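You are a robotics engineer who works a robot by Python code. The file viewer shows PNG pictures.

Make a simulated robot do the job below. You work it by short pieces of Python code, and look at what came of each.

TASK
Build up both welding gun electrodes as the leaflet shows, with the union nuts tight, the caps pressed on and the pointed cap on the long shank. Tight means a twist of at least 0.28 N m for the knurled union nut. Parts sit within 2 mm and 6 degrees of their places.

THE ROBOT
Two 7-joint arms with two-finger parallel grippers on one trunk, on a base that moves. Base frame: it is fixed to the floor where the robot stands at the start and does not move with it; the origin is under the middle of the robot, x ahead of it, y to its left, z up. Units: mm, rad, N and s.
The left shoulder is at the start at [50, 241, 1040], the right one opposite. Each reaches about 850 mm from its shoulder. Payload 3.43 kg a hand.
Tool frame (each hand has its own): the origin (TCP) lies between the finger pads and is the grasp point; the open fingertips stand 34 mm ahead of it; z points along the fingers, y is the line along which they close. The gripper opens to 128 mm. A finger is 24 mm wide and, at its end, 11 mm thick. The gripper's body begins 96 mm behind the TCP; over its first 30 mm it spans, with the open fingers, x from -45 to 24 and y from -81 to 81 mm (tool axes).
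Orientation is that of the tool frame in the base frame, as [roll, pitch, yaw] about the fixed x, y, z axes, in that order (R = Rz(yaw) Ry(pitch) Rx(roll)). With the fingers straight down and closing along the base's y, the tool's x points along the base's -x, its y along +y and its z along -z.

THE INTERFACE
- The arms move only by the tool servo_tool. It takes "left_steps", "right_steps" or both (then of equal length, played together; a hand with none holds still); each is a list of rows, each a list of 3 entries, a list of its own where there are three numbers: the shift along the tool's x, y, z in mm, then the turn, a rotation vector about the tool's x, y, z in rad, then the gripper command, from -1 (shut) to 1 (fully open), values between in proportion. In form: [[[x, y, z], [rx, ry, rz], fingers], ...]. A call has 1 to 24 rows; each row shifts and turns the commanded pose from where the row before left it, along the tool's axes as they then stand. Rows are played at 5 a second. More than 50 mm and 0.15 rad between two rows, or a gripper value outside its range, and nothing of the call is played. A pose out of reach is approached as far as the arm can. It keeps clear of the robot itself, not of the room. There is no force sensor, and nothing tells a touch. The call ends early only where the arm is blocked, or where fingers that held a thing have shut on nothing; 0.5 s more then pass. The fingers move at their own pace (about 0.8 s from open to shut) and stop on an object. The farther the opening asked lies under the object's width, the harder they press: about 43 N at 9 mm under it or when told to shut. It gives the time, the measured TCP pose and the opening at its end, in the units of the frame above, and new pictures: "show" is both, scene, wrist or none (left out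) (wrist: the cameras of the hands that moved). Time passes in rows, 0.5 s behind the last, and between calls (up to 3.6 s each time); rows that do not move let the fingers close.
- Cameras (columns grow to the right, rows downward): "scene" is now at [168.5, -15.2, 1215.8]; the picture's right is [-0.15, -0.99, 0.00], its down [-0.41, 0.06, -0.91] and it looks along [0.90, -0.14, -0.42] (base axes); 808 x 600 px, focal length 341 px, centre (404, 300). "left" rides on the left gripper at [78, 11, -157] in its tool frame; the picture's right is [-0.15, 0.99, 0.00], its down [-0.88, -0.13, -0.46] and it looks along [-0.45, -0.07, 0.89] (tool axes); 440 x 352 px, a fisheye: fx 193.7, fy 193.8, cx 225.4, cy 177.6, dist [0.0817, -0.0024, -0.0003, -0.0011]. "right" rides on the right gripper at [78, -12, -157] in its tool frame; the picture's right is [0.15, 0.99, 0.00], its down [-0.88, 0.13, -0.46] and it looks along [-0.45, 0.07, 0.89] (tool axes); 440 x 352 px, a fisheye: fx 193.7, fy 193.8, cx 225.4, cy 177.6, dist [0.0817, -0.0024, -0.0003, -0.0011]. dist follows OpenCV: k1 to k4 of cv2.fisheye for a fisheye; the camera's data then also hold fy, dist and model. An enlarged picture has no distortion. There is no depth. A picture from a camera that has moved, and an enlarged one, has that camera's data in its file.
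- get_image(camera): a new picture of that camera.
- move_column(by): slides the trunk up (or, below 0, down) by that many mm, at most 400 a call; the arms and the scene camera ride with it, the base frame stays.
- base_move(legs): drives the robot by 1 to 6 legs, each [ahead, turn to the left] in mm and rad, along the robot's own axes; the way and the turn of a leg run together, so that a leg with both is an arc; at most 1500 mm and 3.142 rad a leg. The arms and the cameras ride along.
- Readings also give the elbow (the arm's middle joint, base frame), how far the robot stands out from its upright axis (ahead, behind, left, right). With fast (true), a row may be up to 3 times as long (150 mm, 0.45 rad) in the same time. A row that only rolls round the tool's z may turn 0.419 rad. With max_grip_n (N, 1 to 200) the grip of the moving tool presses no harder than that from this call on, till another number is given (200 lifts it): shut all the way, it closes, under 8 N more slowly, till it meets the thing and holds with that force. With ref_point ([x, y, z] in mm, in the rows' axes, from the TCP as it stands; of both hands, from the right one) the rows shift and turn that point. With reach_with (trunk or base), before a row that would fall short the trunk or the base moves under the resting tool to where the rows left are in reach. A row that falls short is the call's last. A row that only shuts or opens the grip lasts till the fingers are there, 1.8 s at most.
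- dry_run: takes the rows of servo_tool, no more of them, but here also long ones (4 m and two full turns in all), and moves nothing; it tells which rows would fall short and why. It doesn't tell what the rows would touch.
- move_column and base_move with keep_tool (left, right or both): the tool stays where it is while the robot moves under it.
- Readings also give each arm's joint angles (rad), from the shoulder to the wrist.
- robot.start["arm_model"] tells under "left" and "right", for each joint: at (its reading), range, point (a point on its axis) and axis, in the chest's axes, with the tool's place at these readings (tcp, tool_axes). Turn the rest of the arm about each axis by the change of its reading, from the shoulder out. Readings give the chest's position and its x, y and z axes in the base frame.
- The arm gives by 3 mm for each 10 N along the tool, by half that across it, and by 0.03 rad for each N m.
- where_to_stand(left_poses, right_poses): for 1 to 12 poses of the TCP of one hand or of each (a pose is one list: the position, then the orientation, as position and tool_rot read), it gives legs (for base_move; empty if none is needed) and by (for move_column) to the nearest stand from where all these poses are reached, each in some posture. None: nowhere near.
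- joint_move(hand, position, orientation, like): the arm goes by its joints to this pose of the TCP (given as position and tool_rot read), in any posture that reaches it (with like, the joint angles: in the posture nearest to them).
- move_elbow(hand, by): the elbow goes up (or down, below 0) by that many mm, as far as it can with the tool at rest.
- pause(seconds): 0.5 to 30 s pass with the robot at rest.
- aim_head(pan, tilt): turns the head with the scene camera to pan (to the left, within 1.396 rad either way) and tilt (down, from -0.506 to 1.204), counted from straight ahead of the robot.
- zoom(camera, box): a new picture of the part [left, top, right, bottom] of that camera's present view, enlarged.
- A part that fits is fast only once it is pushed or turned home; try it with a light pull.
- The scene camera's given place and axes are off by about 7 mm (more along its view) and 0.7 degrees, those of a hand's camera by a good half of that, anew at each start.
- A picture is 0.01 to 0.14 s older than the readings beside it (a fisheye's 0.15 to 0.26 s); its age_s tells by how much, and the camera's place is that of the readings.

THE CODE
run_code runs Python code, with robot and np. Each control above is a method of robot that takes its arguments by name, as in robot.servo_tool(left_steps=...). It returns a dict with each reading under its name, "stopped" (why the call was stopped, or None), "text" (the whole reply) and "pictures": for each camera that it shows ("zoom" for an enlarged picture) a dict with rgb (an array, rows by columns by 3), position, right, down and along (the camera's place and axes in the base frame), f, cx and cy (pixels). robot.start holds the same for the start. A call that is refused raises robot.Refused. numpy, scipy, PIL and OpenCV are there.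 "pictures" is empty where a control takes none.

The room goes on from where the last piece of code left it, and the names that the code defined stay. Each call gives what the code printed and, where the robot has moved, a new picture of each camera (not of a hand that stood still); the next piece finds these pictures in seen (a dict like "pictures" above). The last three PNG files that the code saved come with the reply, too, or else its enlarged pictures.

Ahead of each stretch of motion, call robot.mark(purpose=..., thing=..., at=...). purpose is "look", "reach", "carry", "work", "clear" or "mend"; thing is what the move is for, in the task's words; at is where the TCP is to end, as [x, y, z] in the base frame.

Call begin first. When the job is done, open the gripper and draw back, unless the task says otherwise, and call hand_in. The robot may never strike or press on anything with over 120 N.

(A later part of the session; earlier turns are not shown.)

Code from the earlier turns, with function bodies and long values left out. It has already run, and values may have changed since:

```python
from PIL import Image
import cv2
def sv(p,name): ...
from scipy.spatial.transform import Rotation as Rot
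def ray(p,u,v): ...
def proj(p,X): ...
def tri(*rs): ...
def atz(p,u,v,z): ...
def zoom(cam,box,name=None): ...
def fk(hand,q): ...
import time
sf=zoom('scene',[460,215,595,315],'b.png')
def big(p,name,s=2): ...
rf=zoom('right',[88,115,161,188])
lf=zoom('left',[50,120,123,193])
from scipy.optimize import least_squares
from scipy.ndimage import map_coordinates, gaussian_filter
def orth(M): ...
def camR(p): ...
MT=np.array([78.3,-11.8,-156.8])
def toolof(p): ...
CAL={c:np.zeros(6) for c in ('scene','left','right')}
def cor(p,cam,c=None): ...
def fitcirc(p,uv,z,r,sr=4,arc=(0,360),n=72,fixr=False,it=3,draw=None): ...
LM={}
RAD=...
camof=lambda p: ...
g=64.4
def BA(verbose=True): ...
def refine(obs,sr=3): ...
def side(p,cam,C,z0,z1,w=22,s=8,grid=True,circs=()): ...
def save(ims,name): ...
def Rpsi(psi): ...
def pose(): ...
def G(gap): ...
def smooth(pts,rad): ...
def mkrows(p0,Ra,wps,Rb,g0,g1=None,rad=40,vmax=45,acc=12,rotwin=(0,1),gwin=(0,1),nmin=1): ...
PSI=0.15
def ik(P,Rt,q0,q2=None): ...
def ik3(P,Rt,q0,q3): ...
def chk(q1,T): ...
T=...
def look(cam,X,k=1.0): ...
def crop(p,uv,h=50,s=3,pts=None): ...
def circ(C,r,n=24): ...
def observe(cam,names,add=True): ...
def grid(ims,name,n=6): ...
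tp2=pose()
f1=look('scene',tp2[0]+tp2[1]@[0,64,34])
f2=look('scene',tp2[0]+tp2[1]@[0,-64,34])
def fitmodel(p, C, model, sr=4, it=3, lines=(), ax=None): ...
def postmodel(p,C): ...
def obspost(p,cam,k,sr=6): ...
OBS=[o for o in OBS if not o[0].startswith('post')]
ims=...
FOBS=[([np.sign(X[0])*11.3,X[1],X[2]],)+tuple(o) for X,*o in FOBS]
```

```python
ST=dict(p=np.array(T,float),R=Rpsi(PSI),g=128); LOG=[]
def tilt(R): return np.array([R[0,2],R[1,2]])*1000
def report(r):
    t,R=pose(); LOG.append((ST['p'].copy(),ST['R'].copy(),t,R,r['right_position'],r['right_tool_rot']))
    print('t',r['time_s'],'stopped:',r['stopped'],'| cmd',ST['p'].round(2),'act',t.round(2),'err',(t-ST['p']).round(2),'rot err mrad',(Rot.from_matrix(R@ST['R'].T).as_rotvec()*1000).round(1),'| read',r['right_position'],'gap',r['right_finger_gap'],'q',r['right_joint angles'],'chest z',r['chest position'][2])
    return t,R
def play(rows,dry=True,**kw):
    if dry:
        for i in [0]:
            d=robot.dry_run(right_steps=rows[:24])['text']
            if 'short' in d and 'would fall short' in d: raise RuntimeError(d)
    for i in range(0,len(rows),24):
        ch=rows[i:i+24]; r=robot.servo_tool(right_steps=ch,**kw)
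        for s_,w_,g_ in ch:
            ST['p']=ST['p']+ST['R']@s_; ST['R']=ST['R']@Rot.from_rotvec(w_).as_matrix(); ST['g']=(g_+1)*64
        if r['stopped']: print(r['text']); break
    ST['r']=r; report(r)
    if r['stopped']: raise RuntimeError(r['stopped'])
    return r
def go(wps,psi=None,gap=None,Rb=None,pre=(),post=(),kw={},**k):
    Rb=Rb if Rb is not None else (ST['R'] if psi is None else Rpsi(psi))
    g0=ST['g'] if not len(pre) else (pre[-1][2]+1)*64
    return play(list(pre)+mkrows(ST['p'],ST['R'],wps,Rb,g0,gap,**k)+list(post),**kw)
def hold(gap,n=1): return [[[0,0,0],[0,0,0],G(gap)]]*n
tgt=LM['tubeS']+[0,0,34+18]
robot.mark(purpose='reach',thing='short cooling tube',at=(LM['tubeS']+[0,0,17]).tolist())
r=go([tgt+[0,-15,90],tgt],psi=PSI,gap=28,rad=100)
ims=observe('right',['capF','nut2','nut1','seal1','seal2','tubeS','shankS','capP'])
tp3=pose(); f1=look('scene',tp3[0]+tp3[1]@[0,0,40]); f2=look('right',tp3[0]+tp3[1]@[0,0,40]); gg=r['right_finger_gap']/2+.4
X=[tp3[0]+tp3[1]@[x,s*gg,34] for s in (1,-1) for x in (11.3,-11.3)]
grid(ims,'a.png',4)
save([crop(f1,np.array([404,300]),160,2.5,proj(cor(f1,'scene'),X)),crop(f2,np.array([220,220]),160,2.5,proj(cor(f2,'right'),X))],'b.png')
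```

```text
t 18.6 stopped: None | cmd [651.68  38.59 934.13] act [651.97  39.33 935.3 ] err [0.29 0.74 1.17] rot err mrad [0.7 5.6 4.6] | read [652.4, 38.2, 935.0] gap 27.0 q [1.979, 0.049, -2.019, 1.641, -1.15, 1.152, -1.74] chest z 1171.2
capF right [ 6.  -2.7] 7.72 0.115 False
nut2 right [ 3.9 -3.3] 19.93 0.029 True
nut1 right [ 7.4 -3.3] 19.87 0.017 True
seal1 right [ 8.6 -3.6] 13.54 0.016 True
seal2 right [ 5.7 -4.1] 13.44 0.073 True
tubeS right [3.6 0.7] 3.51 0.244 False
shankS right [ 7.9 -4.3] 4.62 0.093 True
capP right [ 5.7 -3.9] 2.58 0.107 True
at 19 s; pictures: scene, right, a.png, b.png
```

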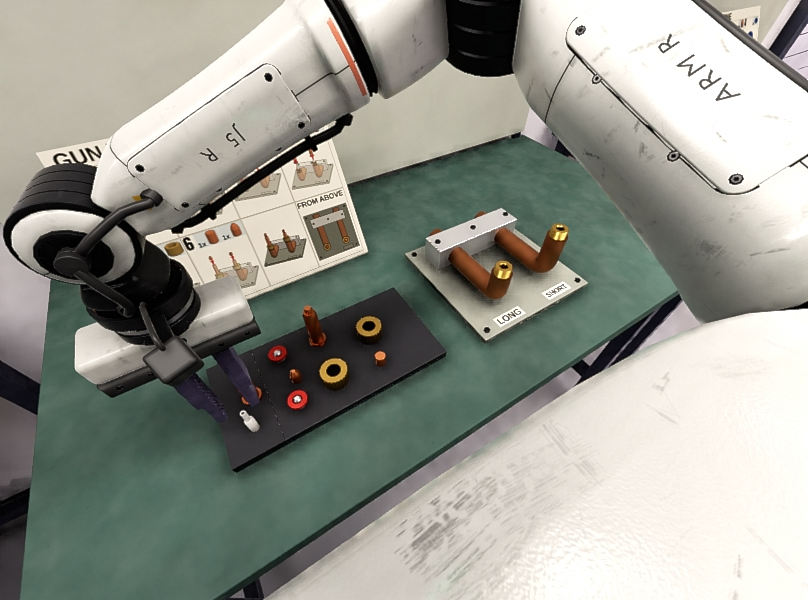

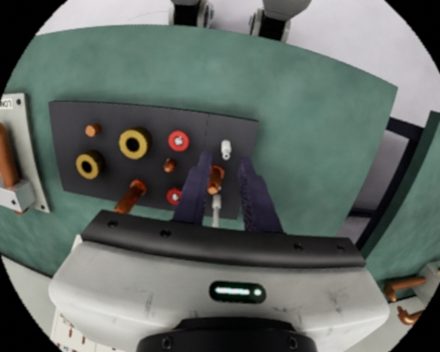

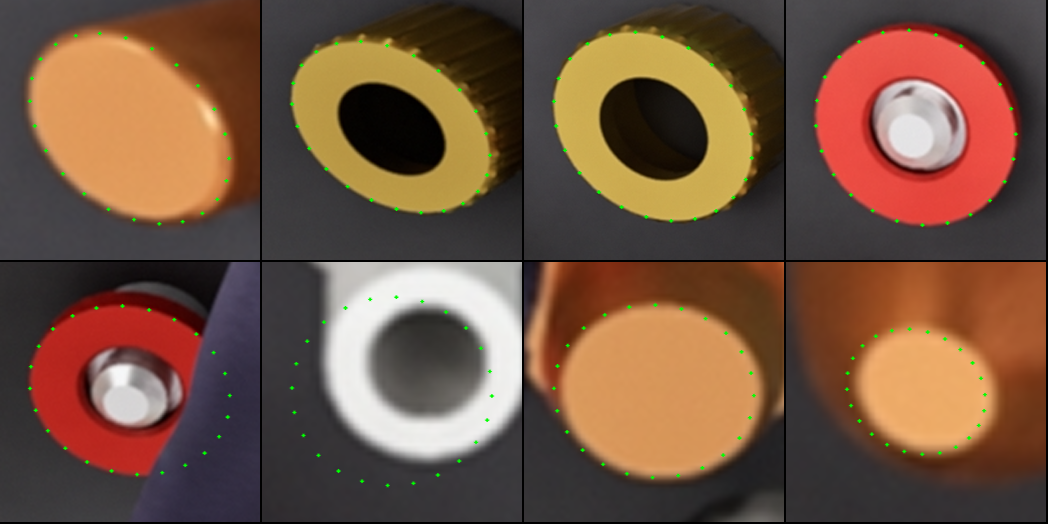

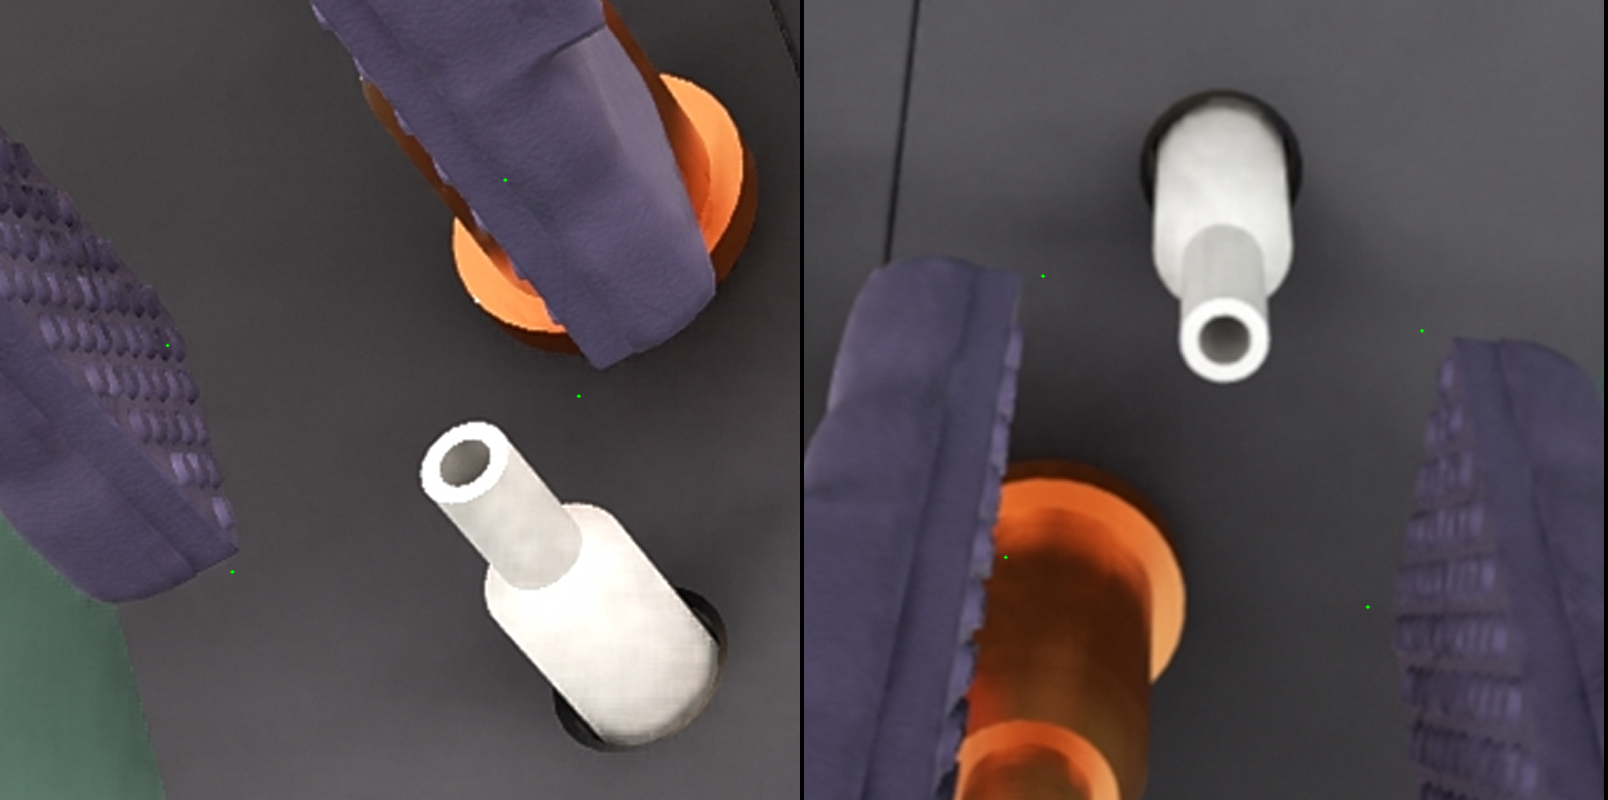

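```python
OBS=OBS[:-6]
def observe(cam,names,add=True,off=(0,0),sr=5):
    ims=[]
    for k in names:
        p=look(cam,LM[k]); q=cor(p,cam); uv=proj(q,LM[k]); d=[]
        u,r_,e=fitcirc(q,uv+off,LM[k][2],RAD[k],sr=min(sr,3) if RAD[k]<4 else sr,draw=d,it=4)
        ok=abs(r_-RAD[k])<0.3 and e<0.07
        print(k,cam,(u-uv).round(1),'mm',(d[0][0]-LM[k]).round(2)[:2],round(r_,2),round(e,3),ok)
        if ok and add: OBS.append([k,cam,p,u,0.5])
        pts=proj(q,circ(*d[0])); h=max(20,np.abs(pts-u).max()*1.3); ims.append(crop(p,u,h,130/h,pts))
    return ims
ims=observe('right',['nut2','nut1','seal1','seal2','tubeS','shankS','capP'],off=(7.5,-3.8))+observe('scene',['nut2','nut1','seal1','seal2','tubeS','shankL','capP'])
grid(ims,'a.png',7)
FOBS=[([np.sign(X[0]),np.sign(X[1]),128.],)+tuple(o) for X,*o in FOBS]
c1=lambda x,y:(244+x/2.5,140+y/2.5); c2=lambda x,y:(60+(x-804)/2.5,60+y/2.5)
FOBS+=[([1,1,27],tp3,'scene',f1,c1(239,550),.3),([1,-1,27],tp3,'scene',f1,c1(601,370),.3),([1,-1,27],tp3,'right',f2,c2(1021,272),.3),([1,1,27],tp3,'right',f2,c2(1454,337),.3),([-1,1,27],tp3,'right',f2,c2(1395,645),.7)]
FP=np.array([11.5,2.0,34.]); CAL={c:np.r_[CAL[c],0] for c in CAL}
def cor(p,cam,c=None):
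    c=CAL[cam] if c is None else c
    R=camR(p); q=dict(p); q['position']=np.array(p['position'])+R@c[:3]; q['f']=p['f']*(1+c[6])
    R2=R@Rot.from_rotvec(c[3:6]).as_matrix(); q['right'],q['down'],q['along']=R2.T
    return q
def fpt(X,fp=None):
    fp=FP if fp is None else fp; return np.array([X[0]*fp[0],X[1]*(X[2]/2+fp[1]),fp[2]])
def BA():
    global FP
    ks=[k for k in LM if sum(o[0]==k for o in OBS)>1]; cams=['scene','left','right']
    def res(x):
        cal={c:x[7*i:7*i+7] for i,c in enumerate(cams)}; L={k:x[24+3*i:27+3*i] for i,k in enumerate(ks)}; fp=x[21:24]
        out=[];cache={}
        def cp(p,cam):
            if id(p) not in cache: cache[id(p)]=cor(p,cam,cal[cam])
            return cache[id(p)]
        for k,cam,p,uv,s in OBS: out+=list((proj(cp(p,cam),L[k])-uv)/np.hypot(s,p['f']*3e-4))
        for X,(t,R),cam,p,uv,s in FOBS:
            W=t+R@fpt(X,fp); out+=list((proj(cp(p,cam),W)-uv)*((W-p['position'])@p['along'])/p['f']/s)
        for c,sc in zip(cams,(1,.6,.6)): out+=list(cal[c]/(sc*np.array([4,4,6,.007,.007,.007,.003/sc])))
        out+=list((fp-[11.7,1.5,34])/[.5,2,.5])
        return np.array(out)
    x0=np.concatenate([CAL[c] for c in cams]+[FP]+[LM[k] for k in ks])
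    o=least_squares(res,x0,x_scale='jac',loss='soft_l1',f_scale=2)
    cov=np.sqrt(np.diag(np.linalg.inv(o.jac.T@o.jac)))
    for i,c in enumerate(cams): CAL[c]=o.x[7*i:7*i+7]; print(c,CAL[c][:3].round(2),(CAL[c][3:]*1000).round(1),'+-',cov[7*i:7*i+3].round(1),(cov[7*i+3:7*i+7]*1000).round(1))
    FP=o.x[21:24]; print('FP',FP)
    for i,k in enumerate(ks):
        LM[k]=o.x[24+3*i:27+3*i]; print(k,LM[k].round(2),'+-',cov[24+3*i:27+3*i].round(1),' '.join(ob[1][0]+'%.1f'%np.linalg.norm(o.fun[2*j:2*j+2]) for j,ob in enumerate(OBS) if ob[0]==k))
    print('fing',o.fun[2*len(OBS):-24].round(1))
BA()
```

```text
nut2 right [ 3.9 -3.3] mm [-1.76  1.36] 19.93 0.03 True
nut1 right [ 7.5 -3.4] mm [-1.54  1.83] 19.87 0.025 True
seal1 right [ 8.6 -3.6] mm [-1.46  1.77] 13.54 0.023 True
seal2 right [ 6. -4.] mm [-1.78  1.32] 13.5 0.031 True
tubeS right [ 9.7 -4.2] mm [-1.44  1.59] 3.56 0.021 True
shankS right [ 9.5 -4.2] mm [-1.6   1.64] 4.65 0.002 True
capP right [ 7.3 -4.1] mm [-1.63  1.53] 2.56 0.003 True
nut2 scene [0.3 0.2] mm [-0.1  -0.07] 19.88 0.029 True
nut1 scene [-0.2  0. ] mm [0.01 0.04] 19.87 0.025 True
seal1 scene [-0.3 -0.1] mm [0.04 0.06] 13.56 0.025 True
seal2 scene [0.1 0.1] mm [-0.04 -0.02] 13.55 0.027 True
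tubeS scene [ 0.  -0.1] mm [ 0.02 -0.01] 3.62 0.023 True
shankL scene [0.1 0.3] mm [-0.09 -0.  ] 4.64 0.026 True
capP scene [-0.1 -0.2] mm [0.06 0.01] 2.56 0.025 True
scene [ 7.1   1.13 -1.8 ] [-1.8 -0.2  2.4 -0.1] +- [0.5 0.6 1. ] [1.4 1.  0.6 1.8]
left [-0.98 -3.4   5.8 ] [1.8 6.8 0.9 1.6] +- [0.8 1.4 1.8] [2.2 1.2 0.5 2.8]
right [-1.41  0.28 -7.21] [ 6.3  6.2 -5.1 -4.3] +- [0.2 0.3 0.8] [0.4 0.4 0.5 1.6]
FP [11.575  1.231 34.007]
tubeL [739.91  53.42 911.28] +- [0.8 0.4 1. ] s0.2 r0.3 l0.3 s1.3
tubeS [650.24  39.89 881.7 ] +- [0.3 0.2 0.6] s0.2 r0.9 l0.1 s2.4 l0.6 r0.3 s0.1
shankS [696.63  36.59 889.29] +- [0.3 0.2 0.6] s0.3 r0.8 l0.5 s2.2 l0.7 r0.5 l2.6 r0.7
shankL [759.18 -75.74 918.76] +- [0.4 0.2 0.7] s0.4 r0.9 l0.4 s1.5 l1.1 s0.5
seal1 [660.   -24.51 849.21] +- [0.3 0.2 0.6] s0.4 r0.4 l0.3 s1.7 l0.5 r1.4 l2.4 r0.9 s0.3
seal2 [749.21 -11.02 849.21] +- [0.3 0.2 0.7] s0.5 r0.4 l1.0 s1.5 l0.7 l1.5 r1.3 s0.4
capP [700.85 -29.05 859.07] +- [0.3 0.2 0.6] s0.3 r0.2 l0.4 s1.5 l0.7 r0.2 r0.6 s0.5
capF [ 678.55 -157.4   854.03] +- [0.3 0.2 0.7] s0.7 l0.7 s0.7 l0.5 r0.7
nut1 [678.72 -84.32 859.78] +- [0.3 0.2 0.6] s0.4 r0.3 l0.1 s1.1 l0.8 r0.7 l1.6 r0.7 s0.4
nut2 [ 735.83 -159.16  859.29] +- [0.3 0.2 0.6] s0.1 l0.4 s0.3 l1.3 r1.1 l0.6 r1.2 s0.2
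postL [ 722.54 -397.29  916.53] +- [0.4 0.4 0.9] s0.6 r0.7 l1.9 r0.8
postS [ 741.85 -518.38  945.07] +- [0.7 1.  1.2] s0.7 r1.5 l4.0 r2.8
fing [-0.1 -0.6 -0.7 -1.5  0.4 -0.5  0.5 -1.1 -1.4  0.4 -0.7 -0.4 -0.7 -0.3 -1.2  0.   0.5 -1.5  0.3 -1.8 -0.6  1.3  0.2  0.2  4.   0.2 -3.6 -1.3 -1.4 -3.4]
at 19 s; pictures: a.png
```

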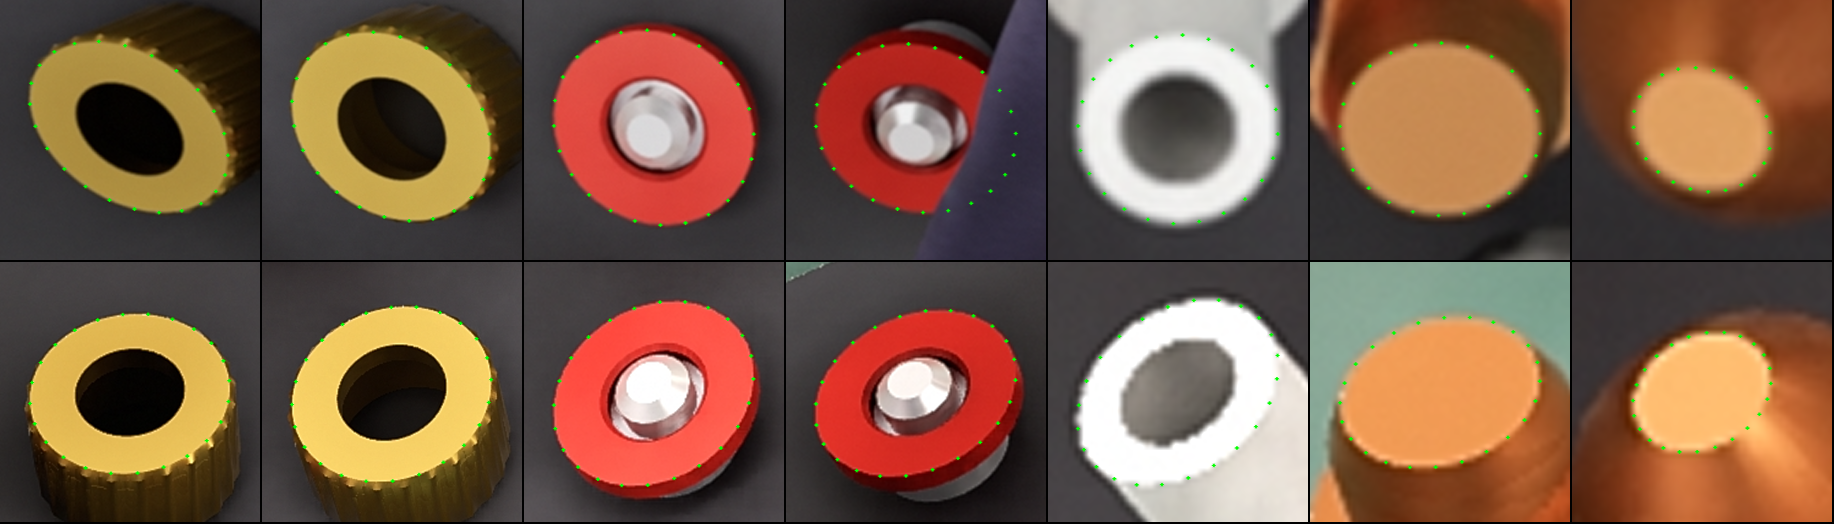

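```python
for o in FOBS[-5:]: o[0][2]=29.2
for o in OBS:
    if o[1]=='left': o[4]=max(o[4],1.0)
BA()
t,R=pose(); print(t,tp3[0])
print(tri(ray(cor(f1,'scene'),*c1(239,550)),ray(cor(f2,'right'),*c2(1454,337))),tri(ray(cor(f1,'scene'),*c1(601,370)),ray(cor(f2,'right'),*c2(1021,272))), t+R@fpt([1,1,29.2]),t+R@fpt([1,-1,29.2]))
for k in ('tubeS',):
    C=LM[k]; rs=[];rs2=[];ims=[]
    for cam in ('scene','right','left'):
        p=look(cam,C-[0,0,25]); q=cor(p,cam)
        ims.append(side(p,cam,C,810,900,w=14,s=10,circs=[(C,3.6),([*C[:2],835],7.6),([*C[:2],860],6.1)]))
    save(ims,'a.png')
```

```text
scene [ 7.27  0.05 -0.72] [-3.8 -0.6  1.6 -1.9] +- [0.5 0.6 1. ] [1.4 0.9 0.6 1.9]
left [-0.33 -2.63  6.35] [2.8 6.  0.9 1.8] +- [1.1 1.7 2. ] [2.6 1.8 0.8 3. ]
right [-1.33  0.26 -6.31] [ 6.1  5.9 -5.4 -5.2] +- [0.2 0.3 0.8] [0.4 0.4 0.5 1.5]
FP [11.54   0.57  33.738]
tubeL [740.38  53.63 910.64] +- [0.8 0.4 1. ] s0.2 r0.2 l0.3 s1.3
tubeS [650.53  39.97 881.22] +- [0.3 0.2 0.6] s0.2 r0.6 l0.3 s2.3 l0.2 r0.2 s0.1
shankS [697.02  36.75 888.57] +- [0.3 0.2 0.6] s0.4 r0.8 l0.3 s2.0 l0.2 r0.6 l1.6 r0.4
shankL [759.87 -75.66 917.91] +- [0.5 0.2 0.7] s0.2 r0.6 l0.1 s1.1 l1.0 s0.2
seal1 [660.36 -24.42 848.48] +- [0.3 0.2 0.6] s0.3 r0.2 l0.2 s1.9 l0.3 r1.4 l1.4 r0.7 s0.2
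seal2 [749.49 -10.91 848.62] +- [0.4 0.2 0.7] s0.8 r0.9 l0.6 s1.5 l0.4 l0.9 r1.0 s0.6
capP [701.16 -28.97 858.52] +- [0.3 0.2 0.6] s0.3 r0.4 l0.4 s1.4 l0.4 r0.3 r0.4 s0.4
capF [ 678.83 -157.43  853.62] +- [0.3 0.2 0.7] s0.5 l0.7 s0.7 l0.6 r0.6
nut1 [679.11 -84.28 859.12] +- [0.3 0.2 0.6] s0.3 r0.3 l0.1 s1.3 l0.5 r0.9 l1.0 r0.8 s0.3
nut2 [ 736.15 -159.14  858.79] +- [0.3 0.2 0.7] s0.1 l0.3 s0.4 l0.9 r1.0 l0.3 r0.8 s0.1
postL [ 722.75 -397.15  916.58] +- [0.5 0.4 1. ] s0.3 r0.5 l1.0 r0.4
postS [ 742.16 -518.23  945.09] +- [0.7 0.9 1.3] s0.6 r1.4 l1.9 r1.7
fing [ 0.6 -0.5  0.  -1.4 -0.2 -0.6 -0.2 -1.1 -0.9  0.5 -0.5 -0.3 -0.6 -0.3  0.3 -0.3  0.1 -0.9 -0.  -1.3 -2.8  1.8  1.1 -0.7  2.4 -0.  -2.  -1.  -0.8 -3.2]
[651.967  39.333 935.295] [651.967  39.333 935.295]
(array([639.059,  53.015, 899.798]), [0.71, 0.71]) (array([642.029,  22.166, 903.226]), [0.49, 0.49]) [638.039  52.569 901.645] [642.711  22.592 901.597]
at 19 s; pictures: a.png
```

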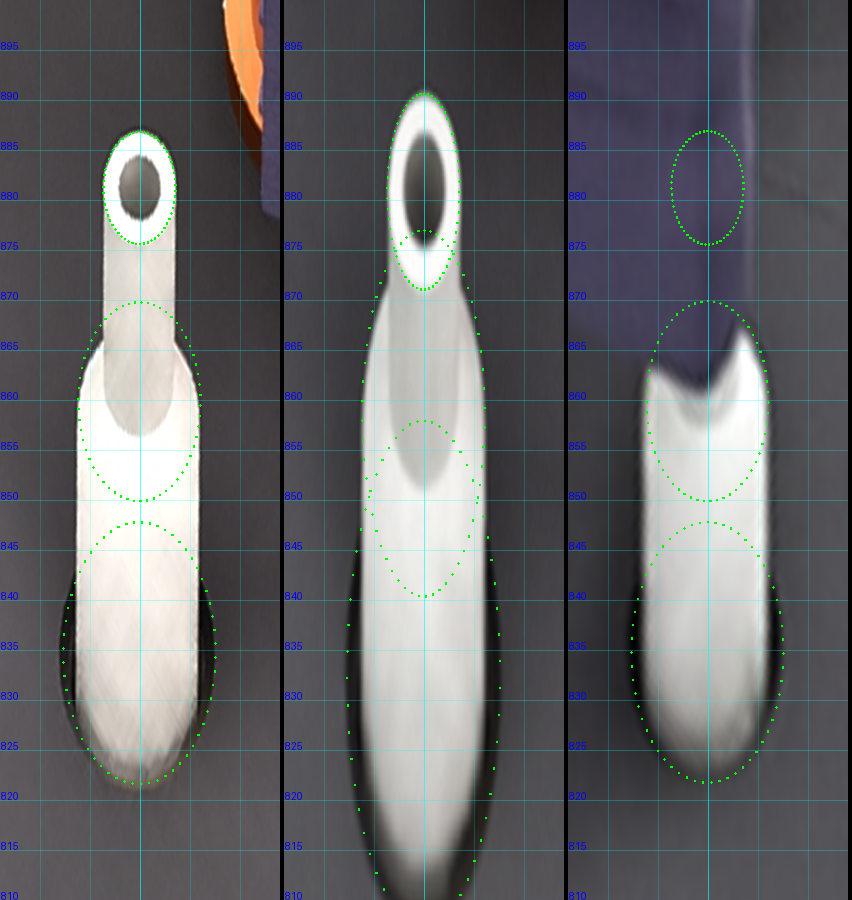

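```python
def rw(v): return Rot.from_rotvec(np.array(v)/1000).as_matrix()
def views(X,name='a.png',h=160,pts=None,k=1):
    f1=look('scene',X,k); f2=look('right',X,k); ims=[]
    for p,cam in ((f1,'scene'),(f2,'right')):
        q=cor(p,cam); ims.append(crop(p,proj(q,X),h,400/h,None if pts is None else proj(q,pts)))
    save(ims,name); return f1,f2
r=go([[650.4,39.3,897.8]],Rb=rw([0,-4,0])@Rpsi(PSI),acc=8)
t,R=pose(); f1,f2=views(t+R@[0,0,40],pts=[t+R@fpt([1,s,29.2]) for s in (1,-1)])
```

```text
t 20.1 stopped: None | cmd [650.4  39.3 897.8] act [650.6   37.36 897.23] err [ 0.2  -1.94 -0.57] rot err mrad [-3.2  1.2  3.9] | read [649.3, 38.1, 897.3] gap 27.0 q [1.936, 0.016, -2.082, 1.646, -1.201, 1.077, -1.705] chest z 1169.6
at 20 s; pictures: scene, right, a.png
```

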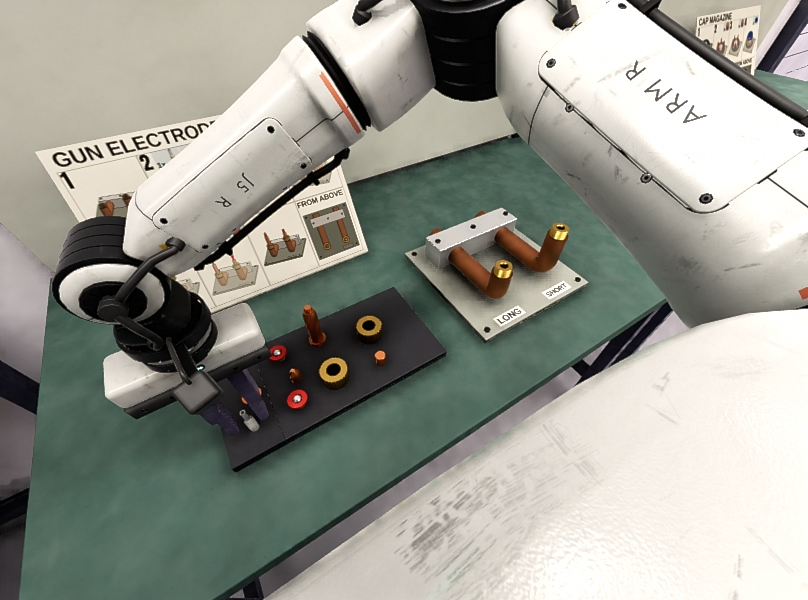

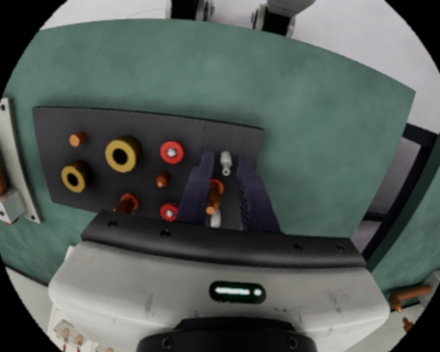

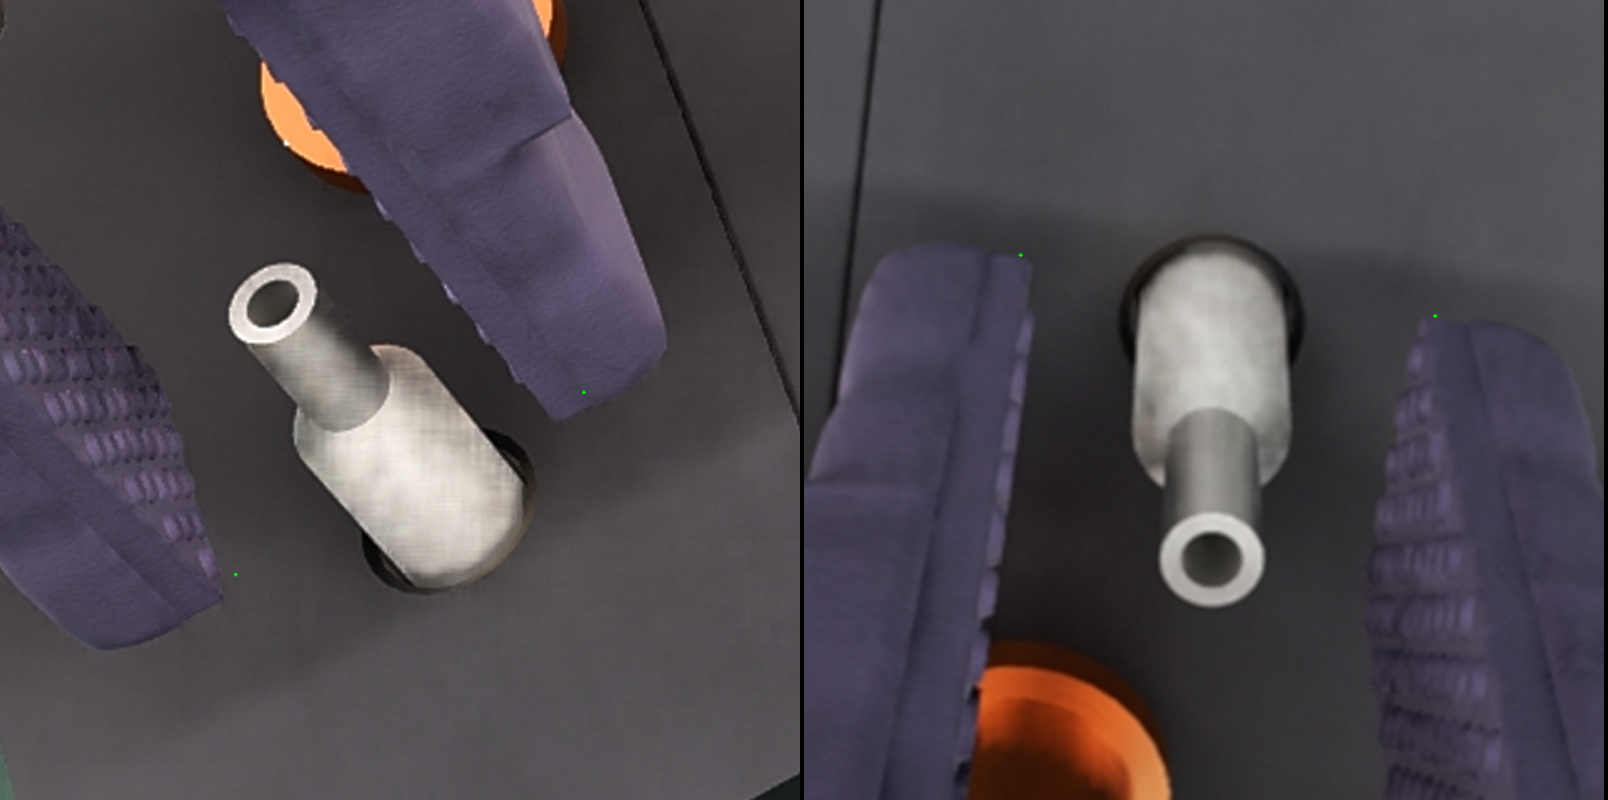

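```python
t,R=pose(); print(t,tilt(R)); print(seen['scene']['position'],seen['scene']['along'],f1['position'],f1['along'],seen['right']['position'],f2['position'])
f1,f2=views(t+R@[0,0,40],pts=[t+R@fpt([1,s,27]) for s in (1,-1)])
ims=observe('right',['nut2','nut1','seal1','tubeS','capP'],add=False,sr=12)+observe('scene',['nut2','nut1','seal1','tubeS','shankL','capP'],add=False,sr=8)
grid(ims,'b.png')
print(robot.get_image(camera='scene').keys())
```

```text
[650.599  37.36  897.234] [ 2.764 -3.218]
[ 407.7  -75.5 1305.8] [ 0.609 -0.257 -0.751] [ 407.7  -75.5 1305.8] [ 0.609 -0.257 -0.751] [ 574.6   14.2 1053.9] [ 574.6   14.2 1053.9]
nut2 right [-4.7  4.2] mm [ 2.19 -1.66] 20.02 0.037 True
nut1 right [-6.9  6.1] mm [ 2.1  -1.51] 19.94 0.021 True
seal1 right [-9.   7.3] mm [ 2.14 -1.5 ] 13.59 0.02 True
tubeS right [-3.3 -1.6] mm [-0.11 -0.62] 4.23 0.179 False
capP right [-5.5  6.1] mm [ 1.88 -0.9 ] 2.44 0.084 False
nut2 scene [ 0.1 -0.2] mm [ 0.05 -0.04] 19.94 0.033 True
nut1 scene [ 0.1 -0.4] mm [ 0.1  -0.04] 19.97 0.025 True
seal1 scene [-0.  -0.2] mm [ 0.06 -0.  ] 13.62 0.026 True
tubeS scene [ 0.  -0.1] mm [ 0.03 -0.01] 3.58 0.019 True
shankL scene [ 0.1 -0.2] mm [ 0.05 -0.03] 4.66 0.028 True
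capP scene [-0.2 -0.3] mm [0.11 0.03] 2.57 0.025 True
dict_keys(['stopped', 'text', 'taken', 'pictures'])
at 20 s; pictures: a.png, b.png
```

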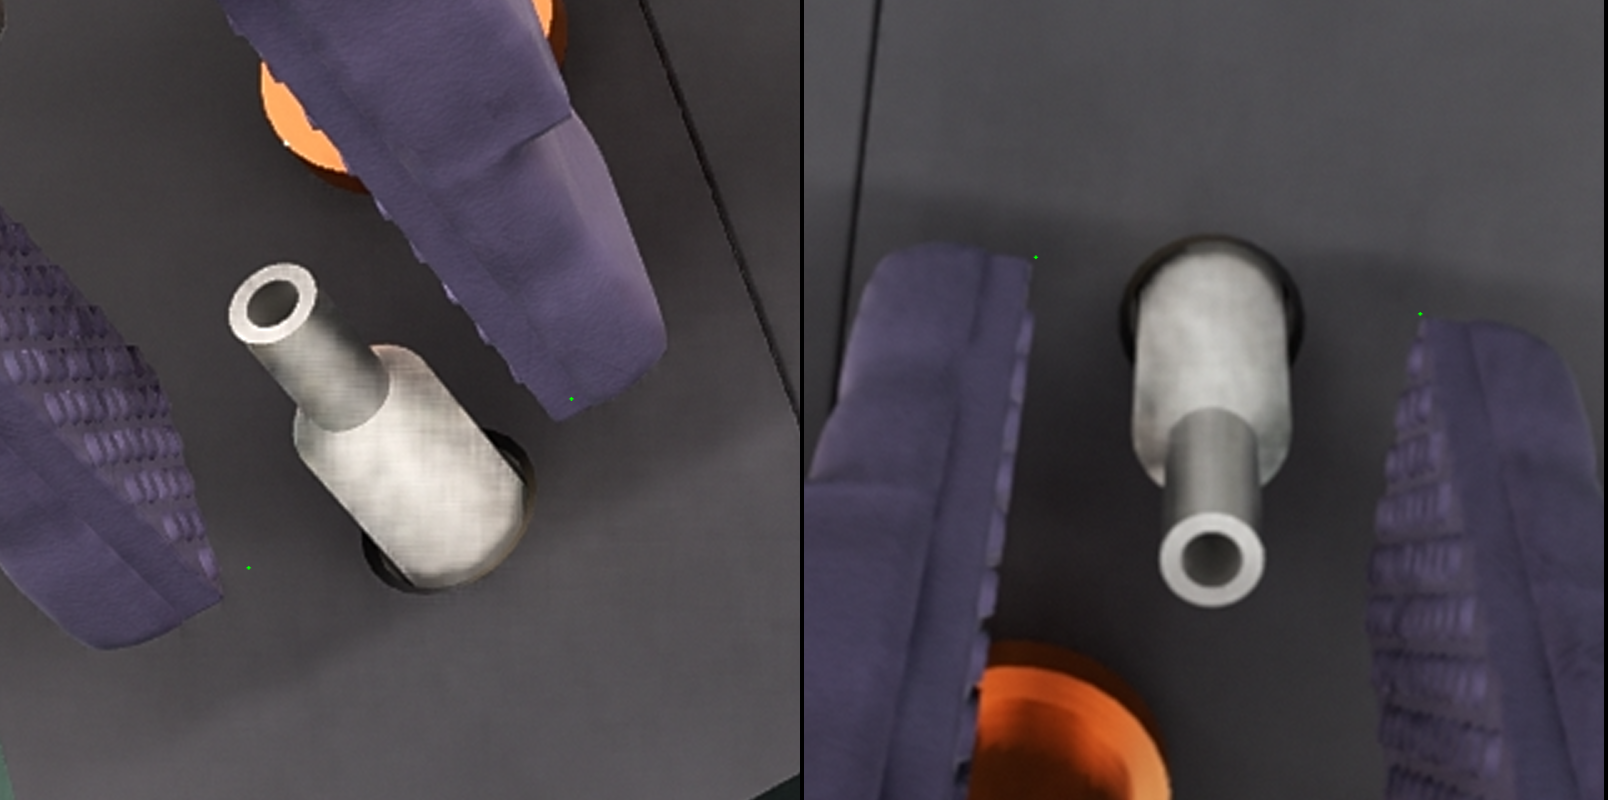

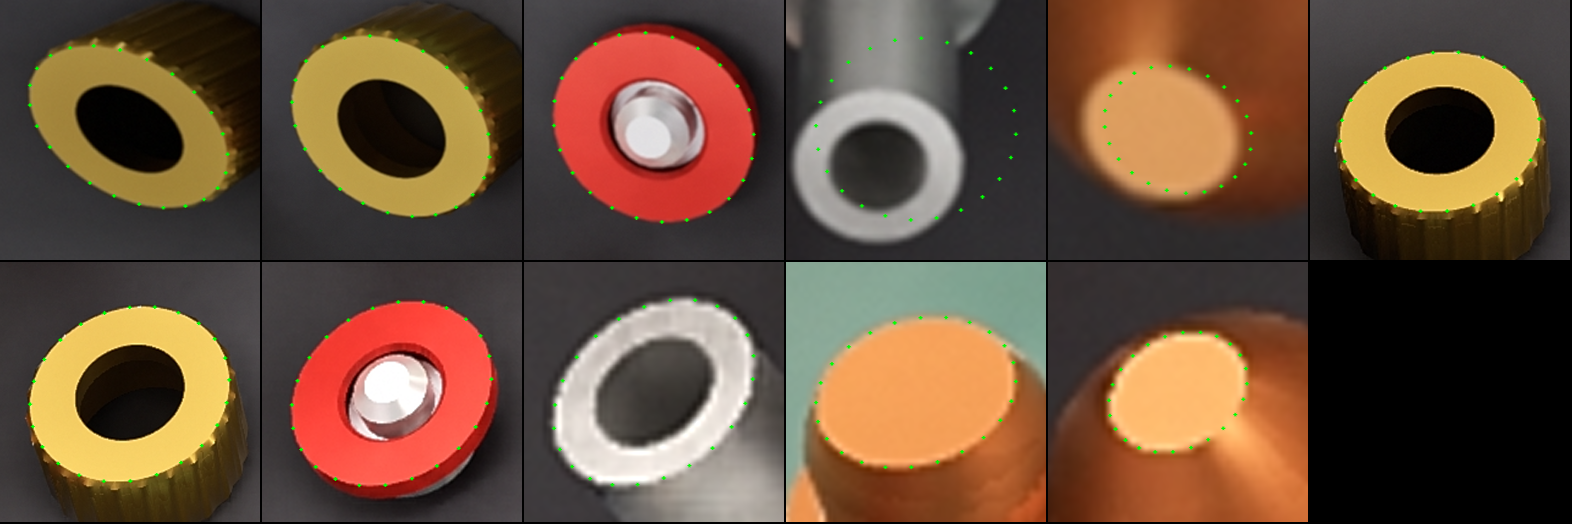

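```python
r=robot.pause(seconds=0.5); t,R=report(r)
f1,f2=views(t+R@[0,0,40],pts=[t+R@fpt([1,s,28]) for s in (1,-1)])
ims=observe('right',['nut2','nut1','seal1'],add=False,sr=12)
```

```text
t 20.6 stopped: None | cmd [650.4  39.3 897.8] act [650.7   37.32 897.54] err [ 0.3  -1.98 -0.26] rot err mrad [-2.6  1.3  3.4] | read [649.5, 38.0, 897.6] gap 27.0 q [1.936, 0.017, -2.08, 1.648, -1.201, 1.077, -1.705] chest z 1169.7
nut2 right [-5.2  2.9] mm [ 1.69 -1.77] 19.95 0.032 True
nut1 right [-7.6  5.2] mm [ 1.91 -1.69] 19.9 0.02 True
seal1 right [-9.7  6.7] mm [ 2.07 -1.65] 13.58 0.021 True
at 21 s; pictures: scene, a.png
```

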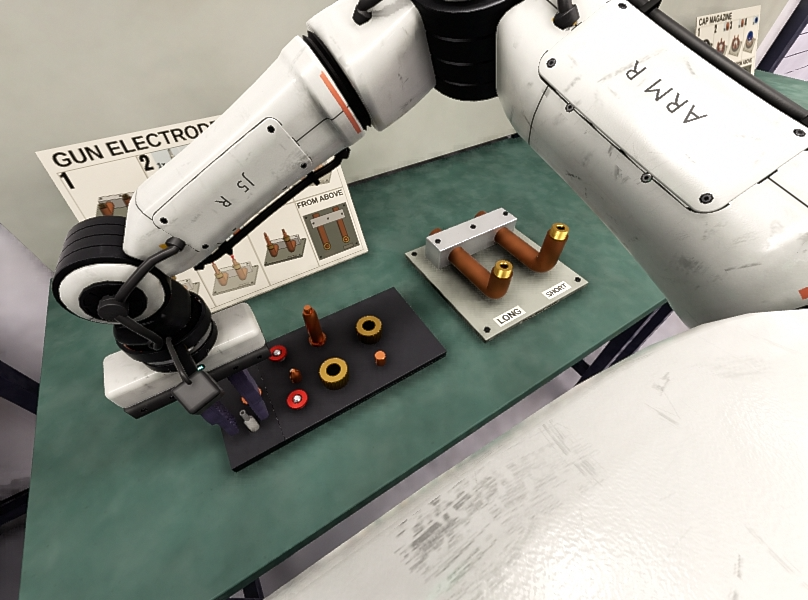

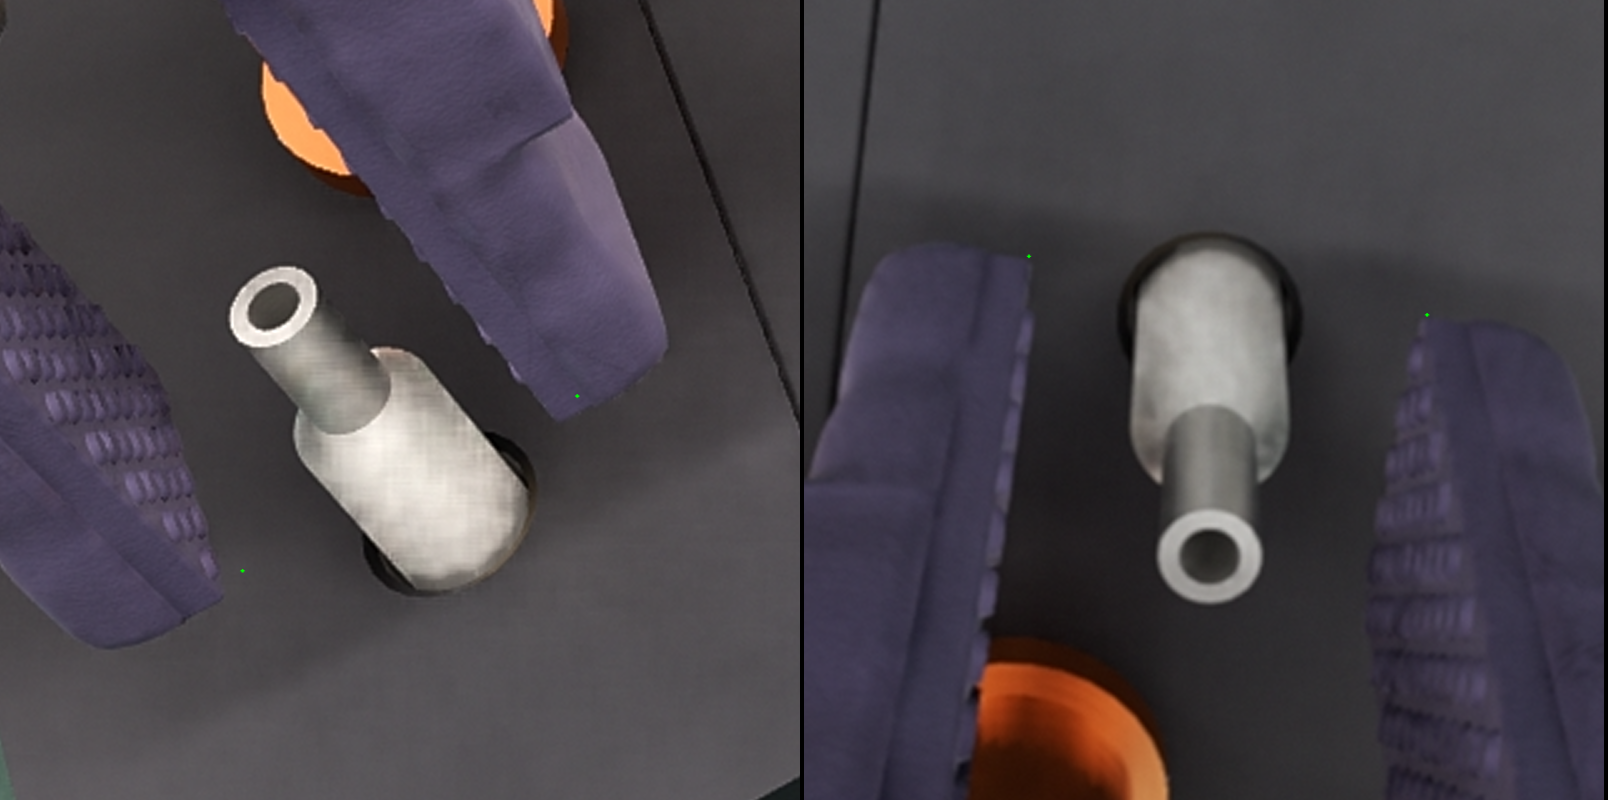

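```python
from scipy.sparse import lil_matrix
def skey(p,cam): return ('scene',p['position'][0]>300) if cam=='scene' else (cam,)+tuple(np.round(p['position'],1))
DEL={}
def cor(p,cam,c=None,d=None):
    c=CAL[cam] if c is None else c; d=DEL.get(skey(p,cam),np.zeros(6)) if d is None else d
    R=Rot.from_rotvec(d[3:]).as_matrix()@camR(p); q=dict(p); q['position']=np.array(p['position'])+d[:3]+R@c[:3]; q['f']=p['f']*(1+c[6])
    R2=R@Rot.from_rotvec(c[3:6]).as_matrix(); q['right'],q['down'],q['along']=R2.T
    return q
def tkey(tp): return ('right',)+tuple(np.round(tp[0]+tp[1]@MT,1))
def tcor(tp,d=None):
    d=DEL.get(tkey(tp),np.zeros(6)) if d is None else d
    R=Rot.from_rotvec(d[3:]).as_matrix()@tp[1]; return tp[0]+tp[1]@MT+d[:3]-R@MT,R
ims=observe('right',['nut2','nut1','seal1','tubeS','capP'],off=(-9,6.5),sr=6)
tp4=pose()
FOBS=FOBS[:-3]
for o in FOBS[-2:]: o[0][2]=28
FOBS+=[([1,1,28],tp4,'scene',f1,proj(cor(f1,'scene'),tp4[0]+tp4[1]@[0,0,40])+(np.array([223,598])-400)/2.5,.3),([1,-1,28],tp4,'scene',f1,proj(cor(f1,'scene'),tp4[0]+tp4[1]@[0,0,40])+(np.array([557,422])-400)/2.5,.3),
 ([1,-1,28],tp4,'right',f2,proj(cor(f2,'right'),tp4[0]+tp4[1]@[0,0,40])+(np.array([1032-804,259])-400)/2.5,.2),([1,1,28],tp4,'right',f2,proj(cor(f2,'right'),tp4[0]+tp4[1]@[0,0,40])+(np.array([1423-804,318])-400)/2.5,.2)]
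LOG.append((np.array([660,-260,1100.]),Rpsi(PSI),*tp2,[660.7,-260.0,1099.8],None))
def BA(show=True):
    global FP
    ks=[k for k in LM if sum(o[0]==k for o in OBS)>1]; cams=['scene','left','right']; obs=[o for o in OBS if o[0] in ks]
    sts=list({skey(o[2],o[1]) for o in obs}|{tkey(o[1]) for o in FOBS}); nL=24+3*len(ks)
    logs=list({tkey(l[2:4]):l for l in LOG if tkey(l[2:4]) in sts}.values())
    def res(x):
        cal={c:x[7*i:7*i+7] for i,c in enumerate(cams)}; L={k:x[24+3*i:27+3*i] for i,k in enumerate(ks)}; fp=x[21:24]; D={k:x[nL+6*i:nL+6*i+6] for i,k in enumerate(sts)}
        out=[];cache={}
        def pj(p,cam,W):
            kk=(cam,)+tuple(p['position'])+tuple(p['along'])+tuple(p['right'])
            if kk not in cache:
                q=cor(p,cam,cal[cam],D[skey(p,cam)]); cache[kk]=(q['position'],np.stack([q['right'],q['down'],q['along']]))
            o,M=cache[kk]; c=M@(W-o); f=p['f']*(1+cal[cam][6]); return np.array([p['cx']+f*c[0]/c[2],p['cy']+f*c[1]/c[2]]),c[2]/f
        for k,cam,p,uv,s in obs: out+=list((pj(p,cam,L[k])[0]-uv)/s)
        for X,tp_,cam,p,uv,s in FOBS:
            t,R=tcor(tp_,D[tkey(tp_)]); u,m=pj(p,cam,t+R@fpt(X,fp)); out+=list((u-uv)*m/s)
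        for c,sc in zip(cams,(1,.6,.6)): out+=list(cal[c]/(sc*np.array([4,4,6,.007,.007,.007,.002/sc])))
        out+=list((fp-[11.7,1.0,34])/[.5,1,.3])
        for k in sts: out+=list(D[k]/[.8,.8,.8,.0007,.0007,.0007])
        for l in logs:
            t,R=tcor(l[2:4],D[tkey(l[2:4])]); out+=list((t-l[0])/.8)+list((t-l[4])/.8)
        return np.array(out)
    x0=np.concatenate([CAL[c] for c in cams]+[FP]+[LM[k] for k in ks]+[DEL.get(k,np.zeros(6)) for k in sts])
    o=least_squares(res,x0,x_scale='jac',loss='soft_l1',f_scale=2,max_nfev=12)
    cov=np.sqrt(np.diag(np.linalg.inv(o.jac.T@o.jac)))
    for i,c in enumerate(cams): CAL[c]=o.x[7*i:7*i+7]; print(c,CAL[c][:3].round(2),(CAL[c][3:]*1000).round(1),'+-',cov[7*i:7*i+3].round(1),(cov[7*i+3:7*i+7]*1000).round(1))
    FP=o.x[21:24]; print('FP',FP)
    for i,k in enumerate(ks):
        LM[k]=o.x[24+3*i:27+3*i]; print(k,LM[k].round(2),'+-',cov[24+3*i:27+3*i].round(1),' '.join(ob[1][0]+'%.1f'%np.linalg.norm(o.fun[2*j:2*j+2]) for j,ob in enumerate(obs) if ob[0]==k))
    print('fing',o.fun[2*len(obs):2*len(obs)+2*len(FOBS)].round(1))
    for i,k in enumerate(sts):
        DEL[k]=o.x[nL+6*i:nL+6*i+6]
        if show: print(k[0],np.array(k[1:]),DEL[k][:3].round(2),(DEL[k][3:]*1000).round(1))
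    for l in logs: t,R=tcor(l[2:4]); print('cmd',l[0].round(1),'true-cmd',(t-l[0]).round(2),'true-read',(t-l[4]).round(2))
t0=time.time();BA();print(time.time()-t0)
```

```text
nut2 right [-5.2  2.8] mm [ 1.69 -1.77] 19.95 0.032 True
nut1 right [-7.6  5.2] mm [ 1.91 -1.68] 19.9 0.01 True
seal1 right [-9.7  6.7] mm [ 2.07 -1.65] 13.58 0.021 True
tubeS right [-13.9   7.4] mm [ 2.04 -1.84] 3.56 0.009 True
capP right [-9.4  5.4] mm [ 1.96 -1.74] 2.56 0.002 True
scene [ 5.38  1.43 -0.94] [-1.   2.7  1.9  0.3] +- [1.1 1.2 1.2] [2.1 1.8 1.4 1.5]
left [ 0.91 -2.54  7.9 ] [2.2 2.7 0.8 0.8] +- [1.4 1.7 1.8] [2.7 2.3 1.6 2. ]
right [-0.7  -0.53 -7.11] [ 4.2  3.3 -4.9 -0.5] +- [0.3 0.5 0.7] [2.  1.3 1.5 1.5]
FP [11.618  0.463 33.945]
tubeL [740.86  52.59 910.2 ] +- [0.8 0.5 1.1] s0.0 r0.2 l0.2 s0.5
tubeS [651.22  39.09 880.89] +- [0.5 0.4 0.7] s0.3 r0.2 l0.1 s0.3 l0.0 r0.2 s0.1 r0.4
shankS [697.72  35.86 888.12] +- [0.5 0.4 0.7] s0.1 r0.3 l0.2 s0.2 l0.1 r0.3 l0.4 r0.2
shankL [759.99 -76.33 917.86] +- [0.6 0.4 0.7] s0.1 r0.3 l0.3 s0.3 l0.3 s0.0
seal1 [661.05 -25.21 848.31] +- [0.5 0.3 0.7] s0.2 r0.6 l0.2 s0.7 l0.1 r0.9 l0.4 r0.1 s0.2 r0.6
seal2 [750.08 -11.91 848.42] +- [0.6 0.4 0.8] s0.4 r0.5 l0.4 s0.1 l0.1 l0.3 r0.8 s0.1
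capP [701.68 -29.84 858.49] +- [0.5 0.4 0.7] s0.2 r0.2 l0.2 s0.2 l0.1 r0.1 r0.4 s0.2 r0.2
capF [ 679.03 -157.82  854.18] +- [0.5 0.4 0.7] s0.2 l0.6 s0.4 l0.3 r0.3
nut1 [679.48 -84.95 859.33] +- [0.5 0.3 0.6] s0.3 r0.4 l0.1 s0.2 l0.1 r0.4 l0.2 r0.5 s0.2 r0.3
nut2 [ 736.09 -159.67  859.4 ] +- [0.5 0.4 0.7] s0.4 l0.3 s0.5 l0.3 r1.7 l0.7 r0.1 s0.2 r0.8
postL [ 721.49 -395.96  918.5 ] +- [0.7 0.6 0.8] s0.2 r0.4 l0.2 r0.0
postS [ 740.16 -515.83  947.57] +- [1.  1.  1.1] s0.1 r0.4 l0.2 r0.4
fing [ 0.6  0.1  0.1 -0.6 -0.5 -0.3 -0.4 -0.5  0.5  0.   0.4 -0.3  0.1 -0.3  0.6  0.2 -0.3  0.4 -0.8 -0.1 -0.3  0.  -0.9 -0.3  0.   0.1  0.3  0.2 -1.1  0.3  0.5
 -0.2]
right [ 585.3 -283.8 1257.5] [-0.06  0.36 -0.39] [ 0.6  0.2 -0.7]
scene [ True] [ 0.25 -0.44 -0.27] [-0.1 -0.  -0.1]
left [ 482.9  338.9 1427.8] [-0.17  0.51 -0.33] [ 0.3  0.1 -0. ]
left [ 537.5   67.2 1468.1] [-0.1  -0.21 -0.26] [-0.1  0.1  0.1]
scene [False] [-0.5   0.19  0.04] [0.  0.1 0. ]
left [ 290.2   78.3 1337.8] [ 0.14 -0.2   0.24] [-0.1 -0.1 -0. ]
right [ 470.  -190.1 1432.5] [-0.25  0.39 -0.37] [-0.2  0.2  0. ]
right [ 574.7   14.1 1054.2] [-1.02  0.87  0.08] [-0.1  0.1  0.4]
right [ 577.3   15.5 1092.5] [ 0.82 -0.86 -0.07] [-0.2 -0.3  0.3]
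cmd [651.7  38.6 934.1] true-cmd [ 1.15 -0.13  1.12] true-read [0.43 0.26 0.25]
cmd [650.4  39.3 897.8] true-cmd [-0.74 -1.09 -0.19] true-read [0.16 0.21 0.01]
cmd [ 660. -260. 1100.] true-cmd [ 0.34 -0.01  0.06] true-read [-0.36 -0.01  0.26]
1.1922056674957275
at 21 s; pictures: 209_zoom.png, 211_zoom.png, 213_zoom.png
```

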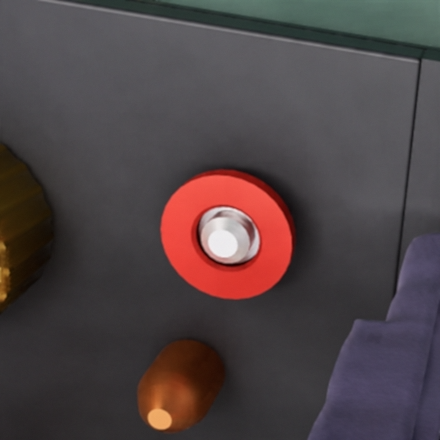

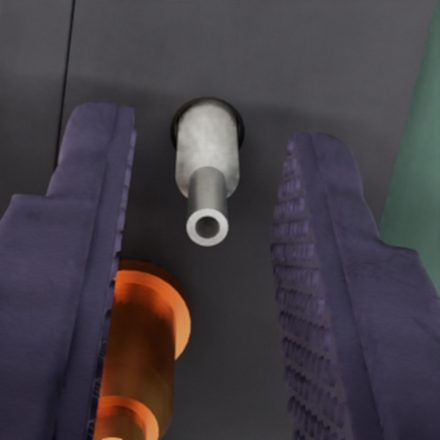

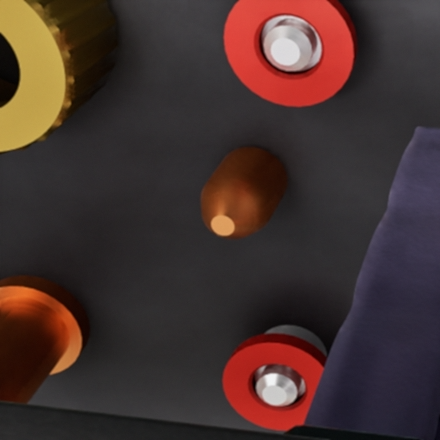

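```python
def pose():
    p=robot.get_image(camera='right')['pictures']['right']; tp=toolof(p); k=skey(p,'right')
    if k not in DEL: DEL[k]=np.r_[np.array(ST['r']['right_position'])-tp[0],0,0,0]
    ST['tp']=tp; return tcor(tp)
def report(r):
    ST['r']=r; t,R=pose()
    print('t',r['time_s'],'stopped:',r['stopped'],'| cmd',ST['p'].round(2),'read',r['right_position'],'err',(r['right_position']-ST['p']).round(2),'cam-err',(ST['tp'][0]-ST['p']).round(1),'rot err',(Rot.from_matrix(R@ST['R'].T).as_rotvec()*1000).round(1),'gap',r['right_finger_gap'],'q',r['right_joint angles'],'chest z',r['chest position'][2])
    return t,R
def logfree(): LOG.append((ST['p'].copy(),ST['R'].copy(),*ST['tp'],ST['r']['right_position'],None))
ST['g']=0
r=go([ST['p']+[1.1,0.5,0.5]],post=hold(0,2),kw=dict(max_grip_n=35))
t,R=pose(); f1,f2=views(t+R@[0,0,40],pts=[t+R@fpt([1,s,7]) for s in (1,-1)]+list(circ(LM['tubeS'],3.6)))
```

```text
t 21.6 stopped: None | cmd [651.5  39.8 898.3] read [649.5, 38.9, 897.5] err [-2.  -0.9 -0.8] cam-err [-0.1 -0.6 -0.2] rot err [-4.6  0.   4.8] gap 5.6 q [1.934, 0.014, -2.08, 1.639, -1.199, 1.08, -1.709] chest z 1169.7
at 22 s; pictures: scene, right, a.png
```

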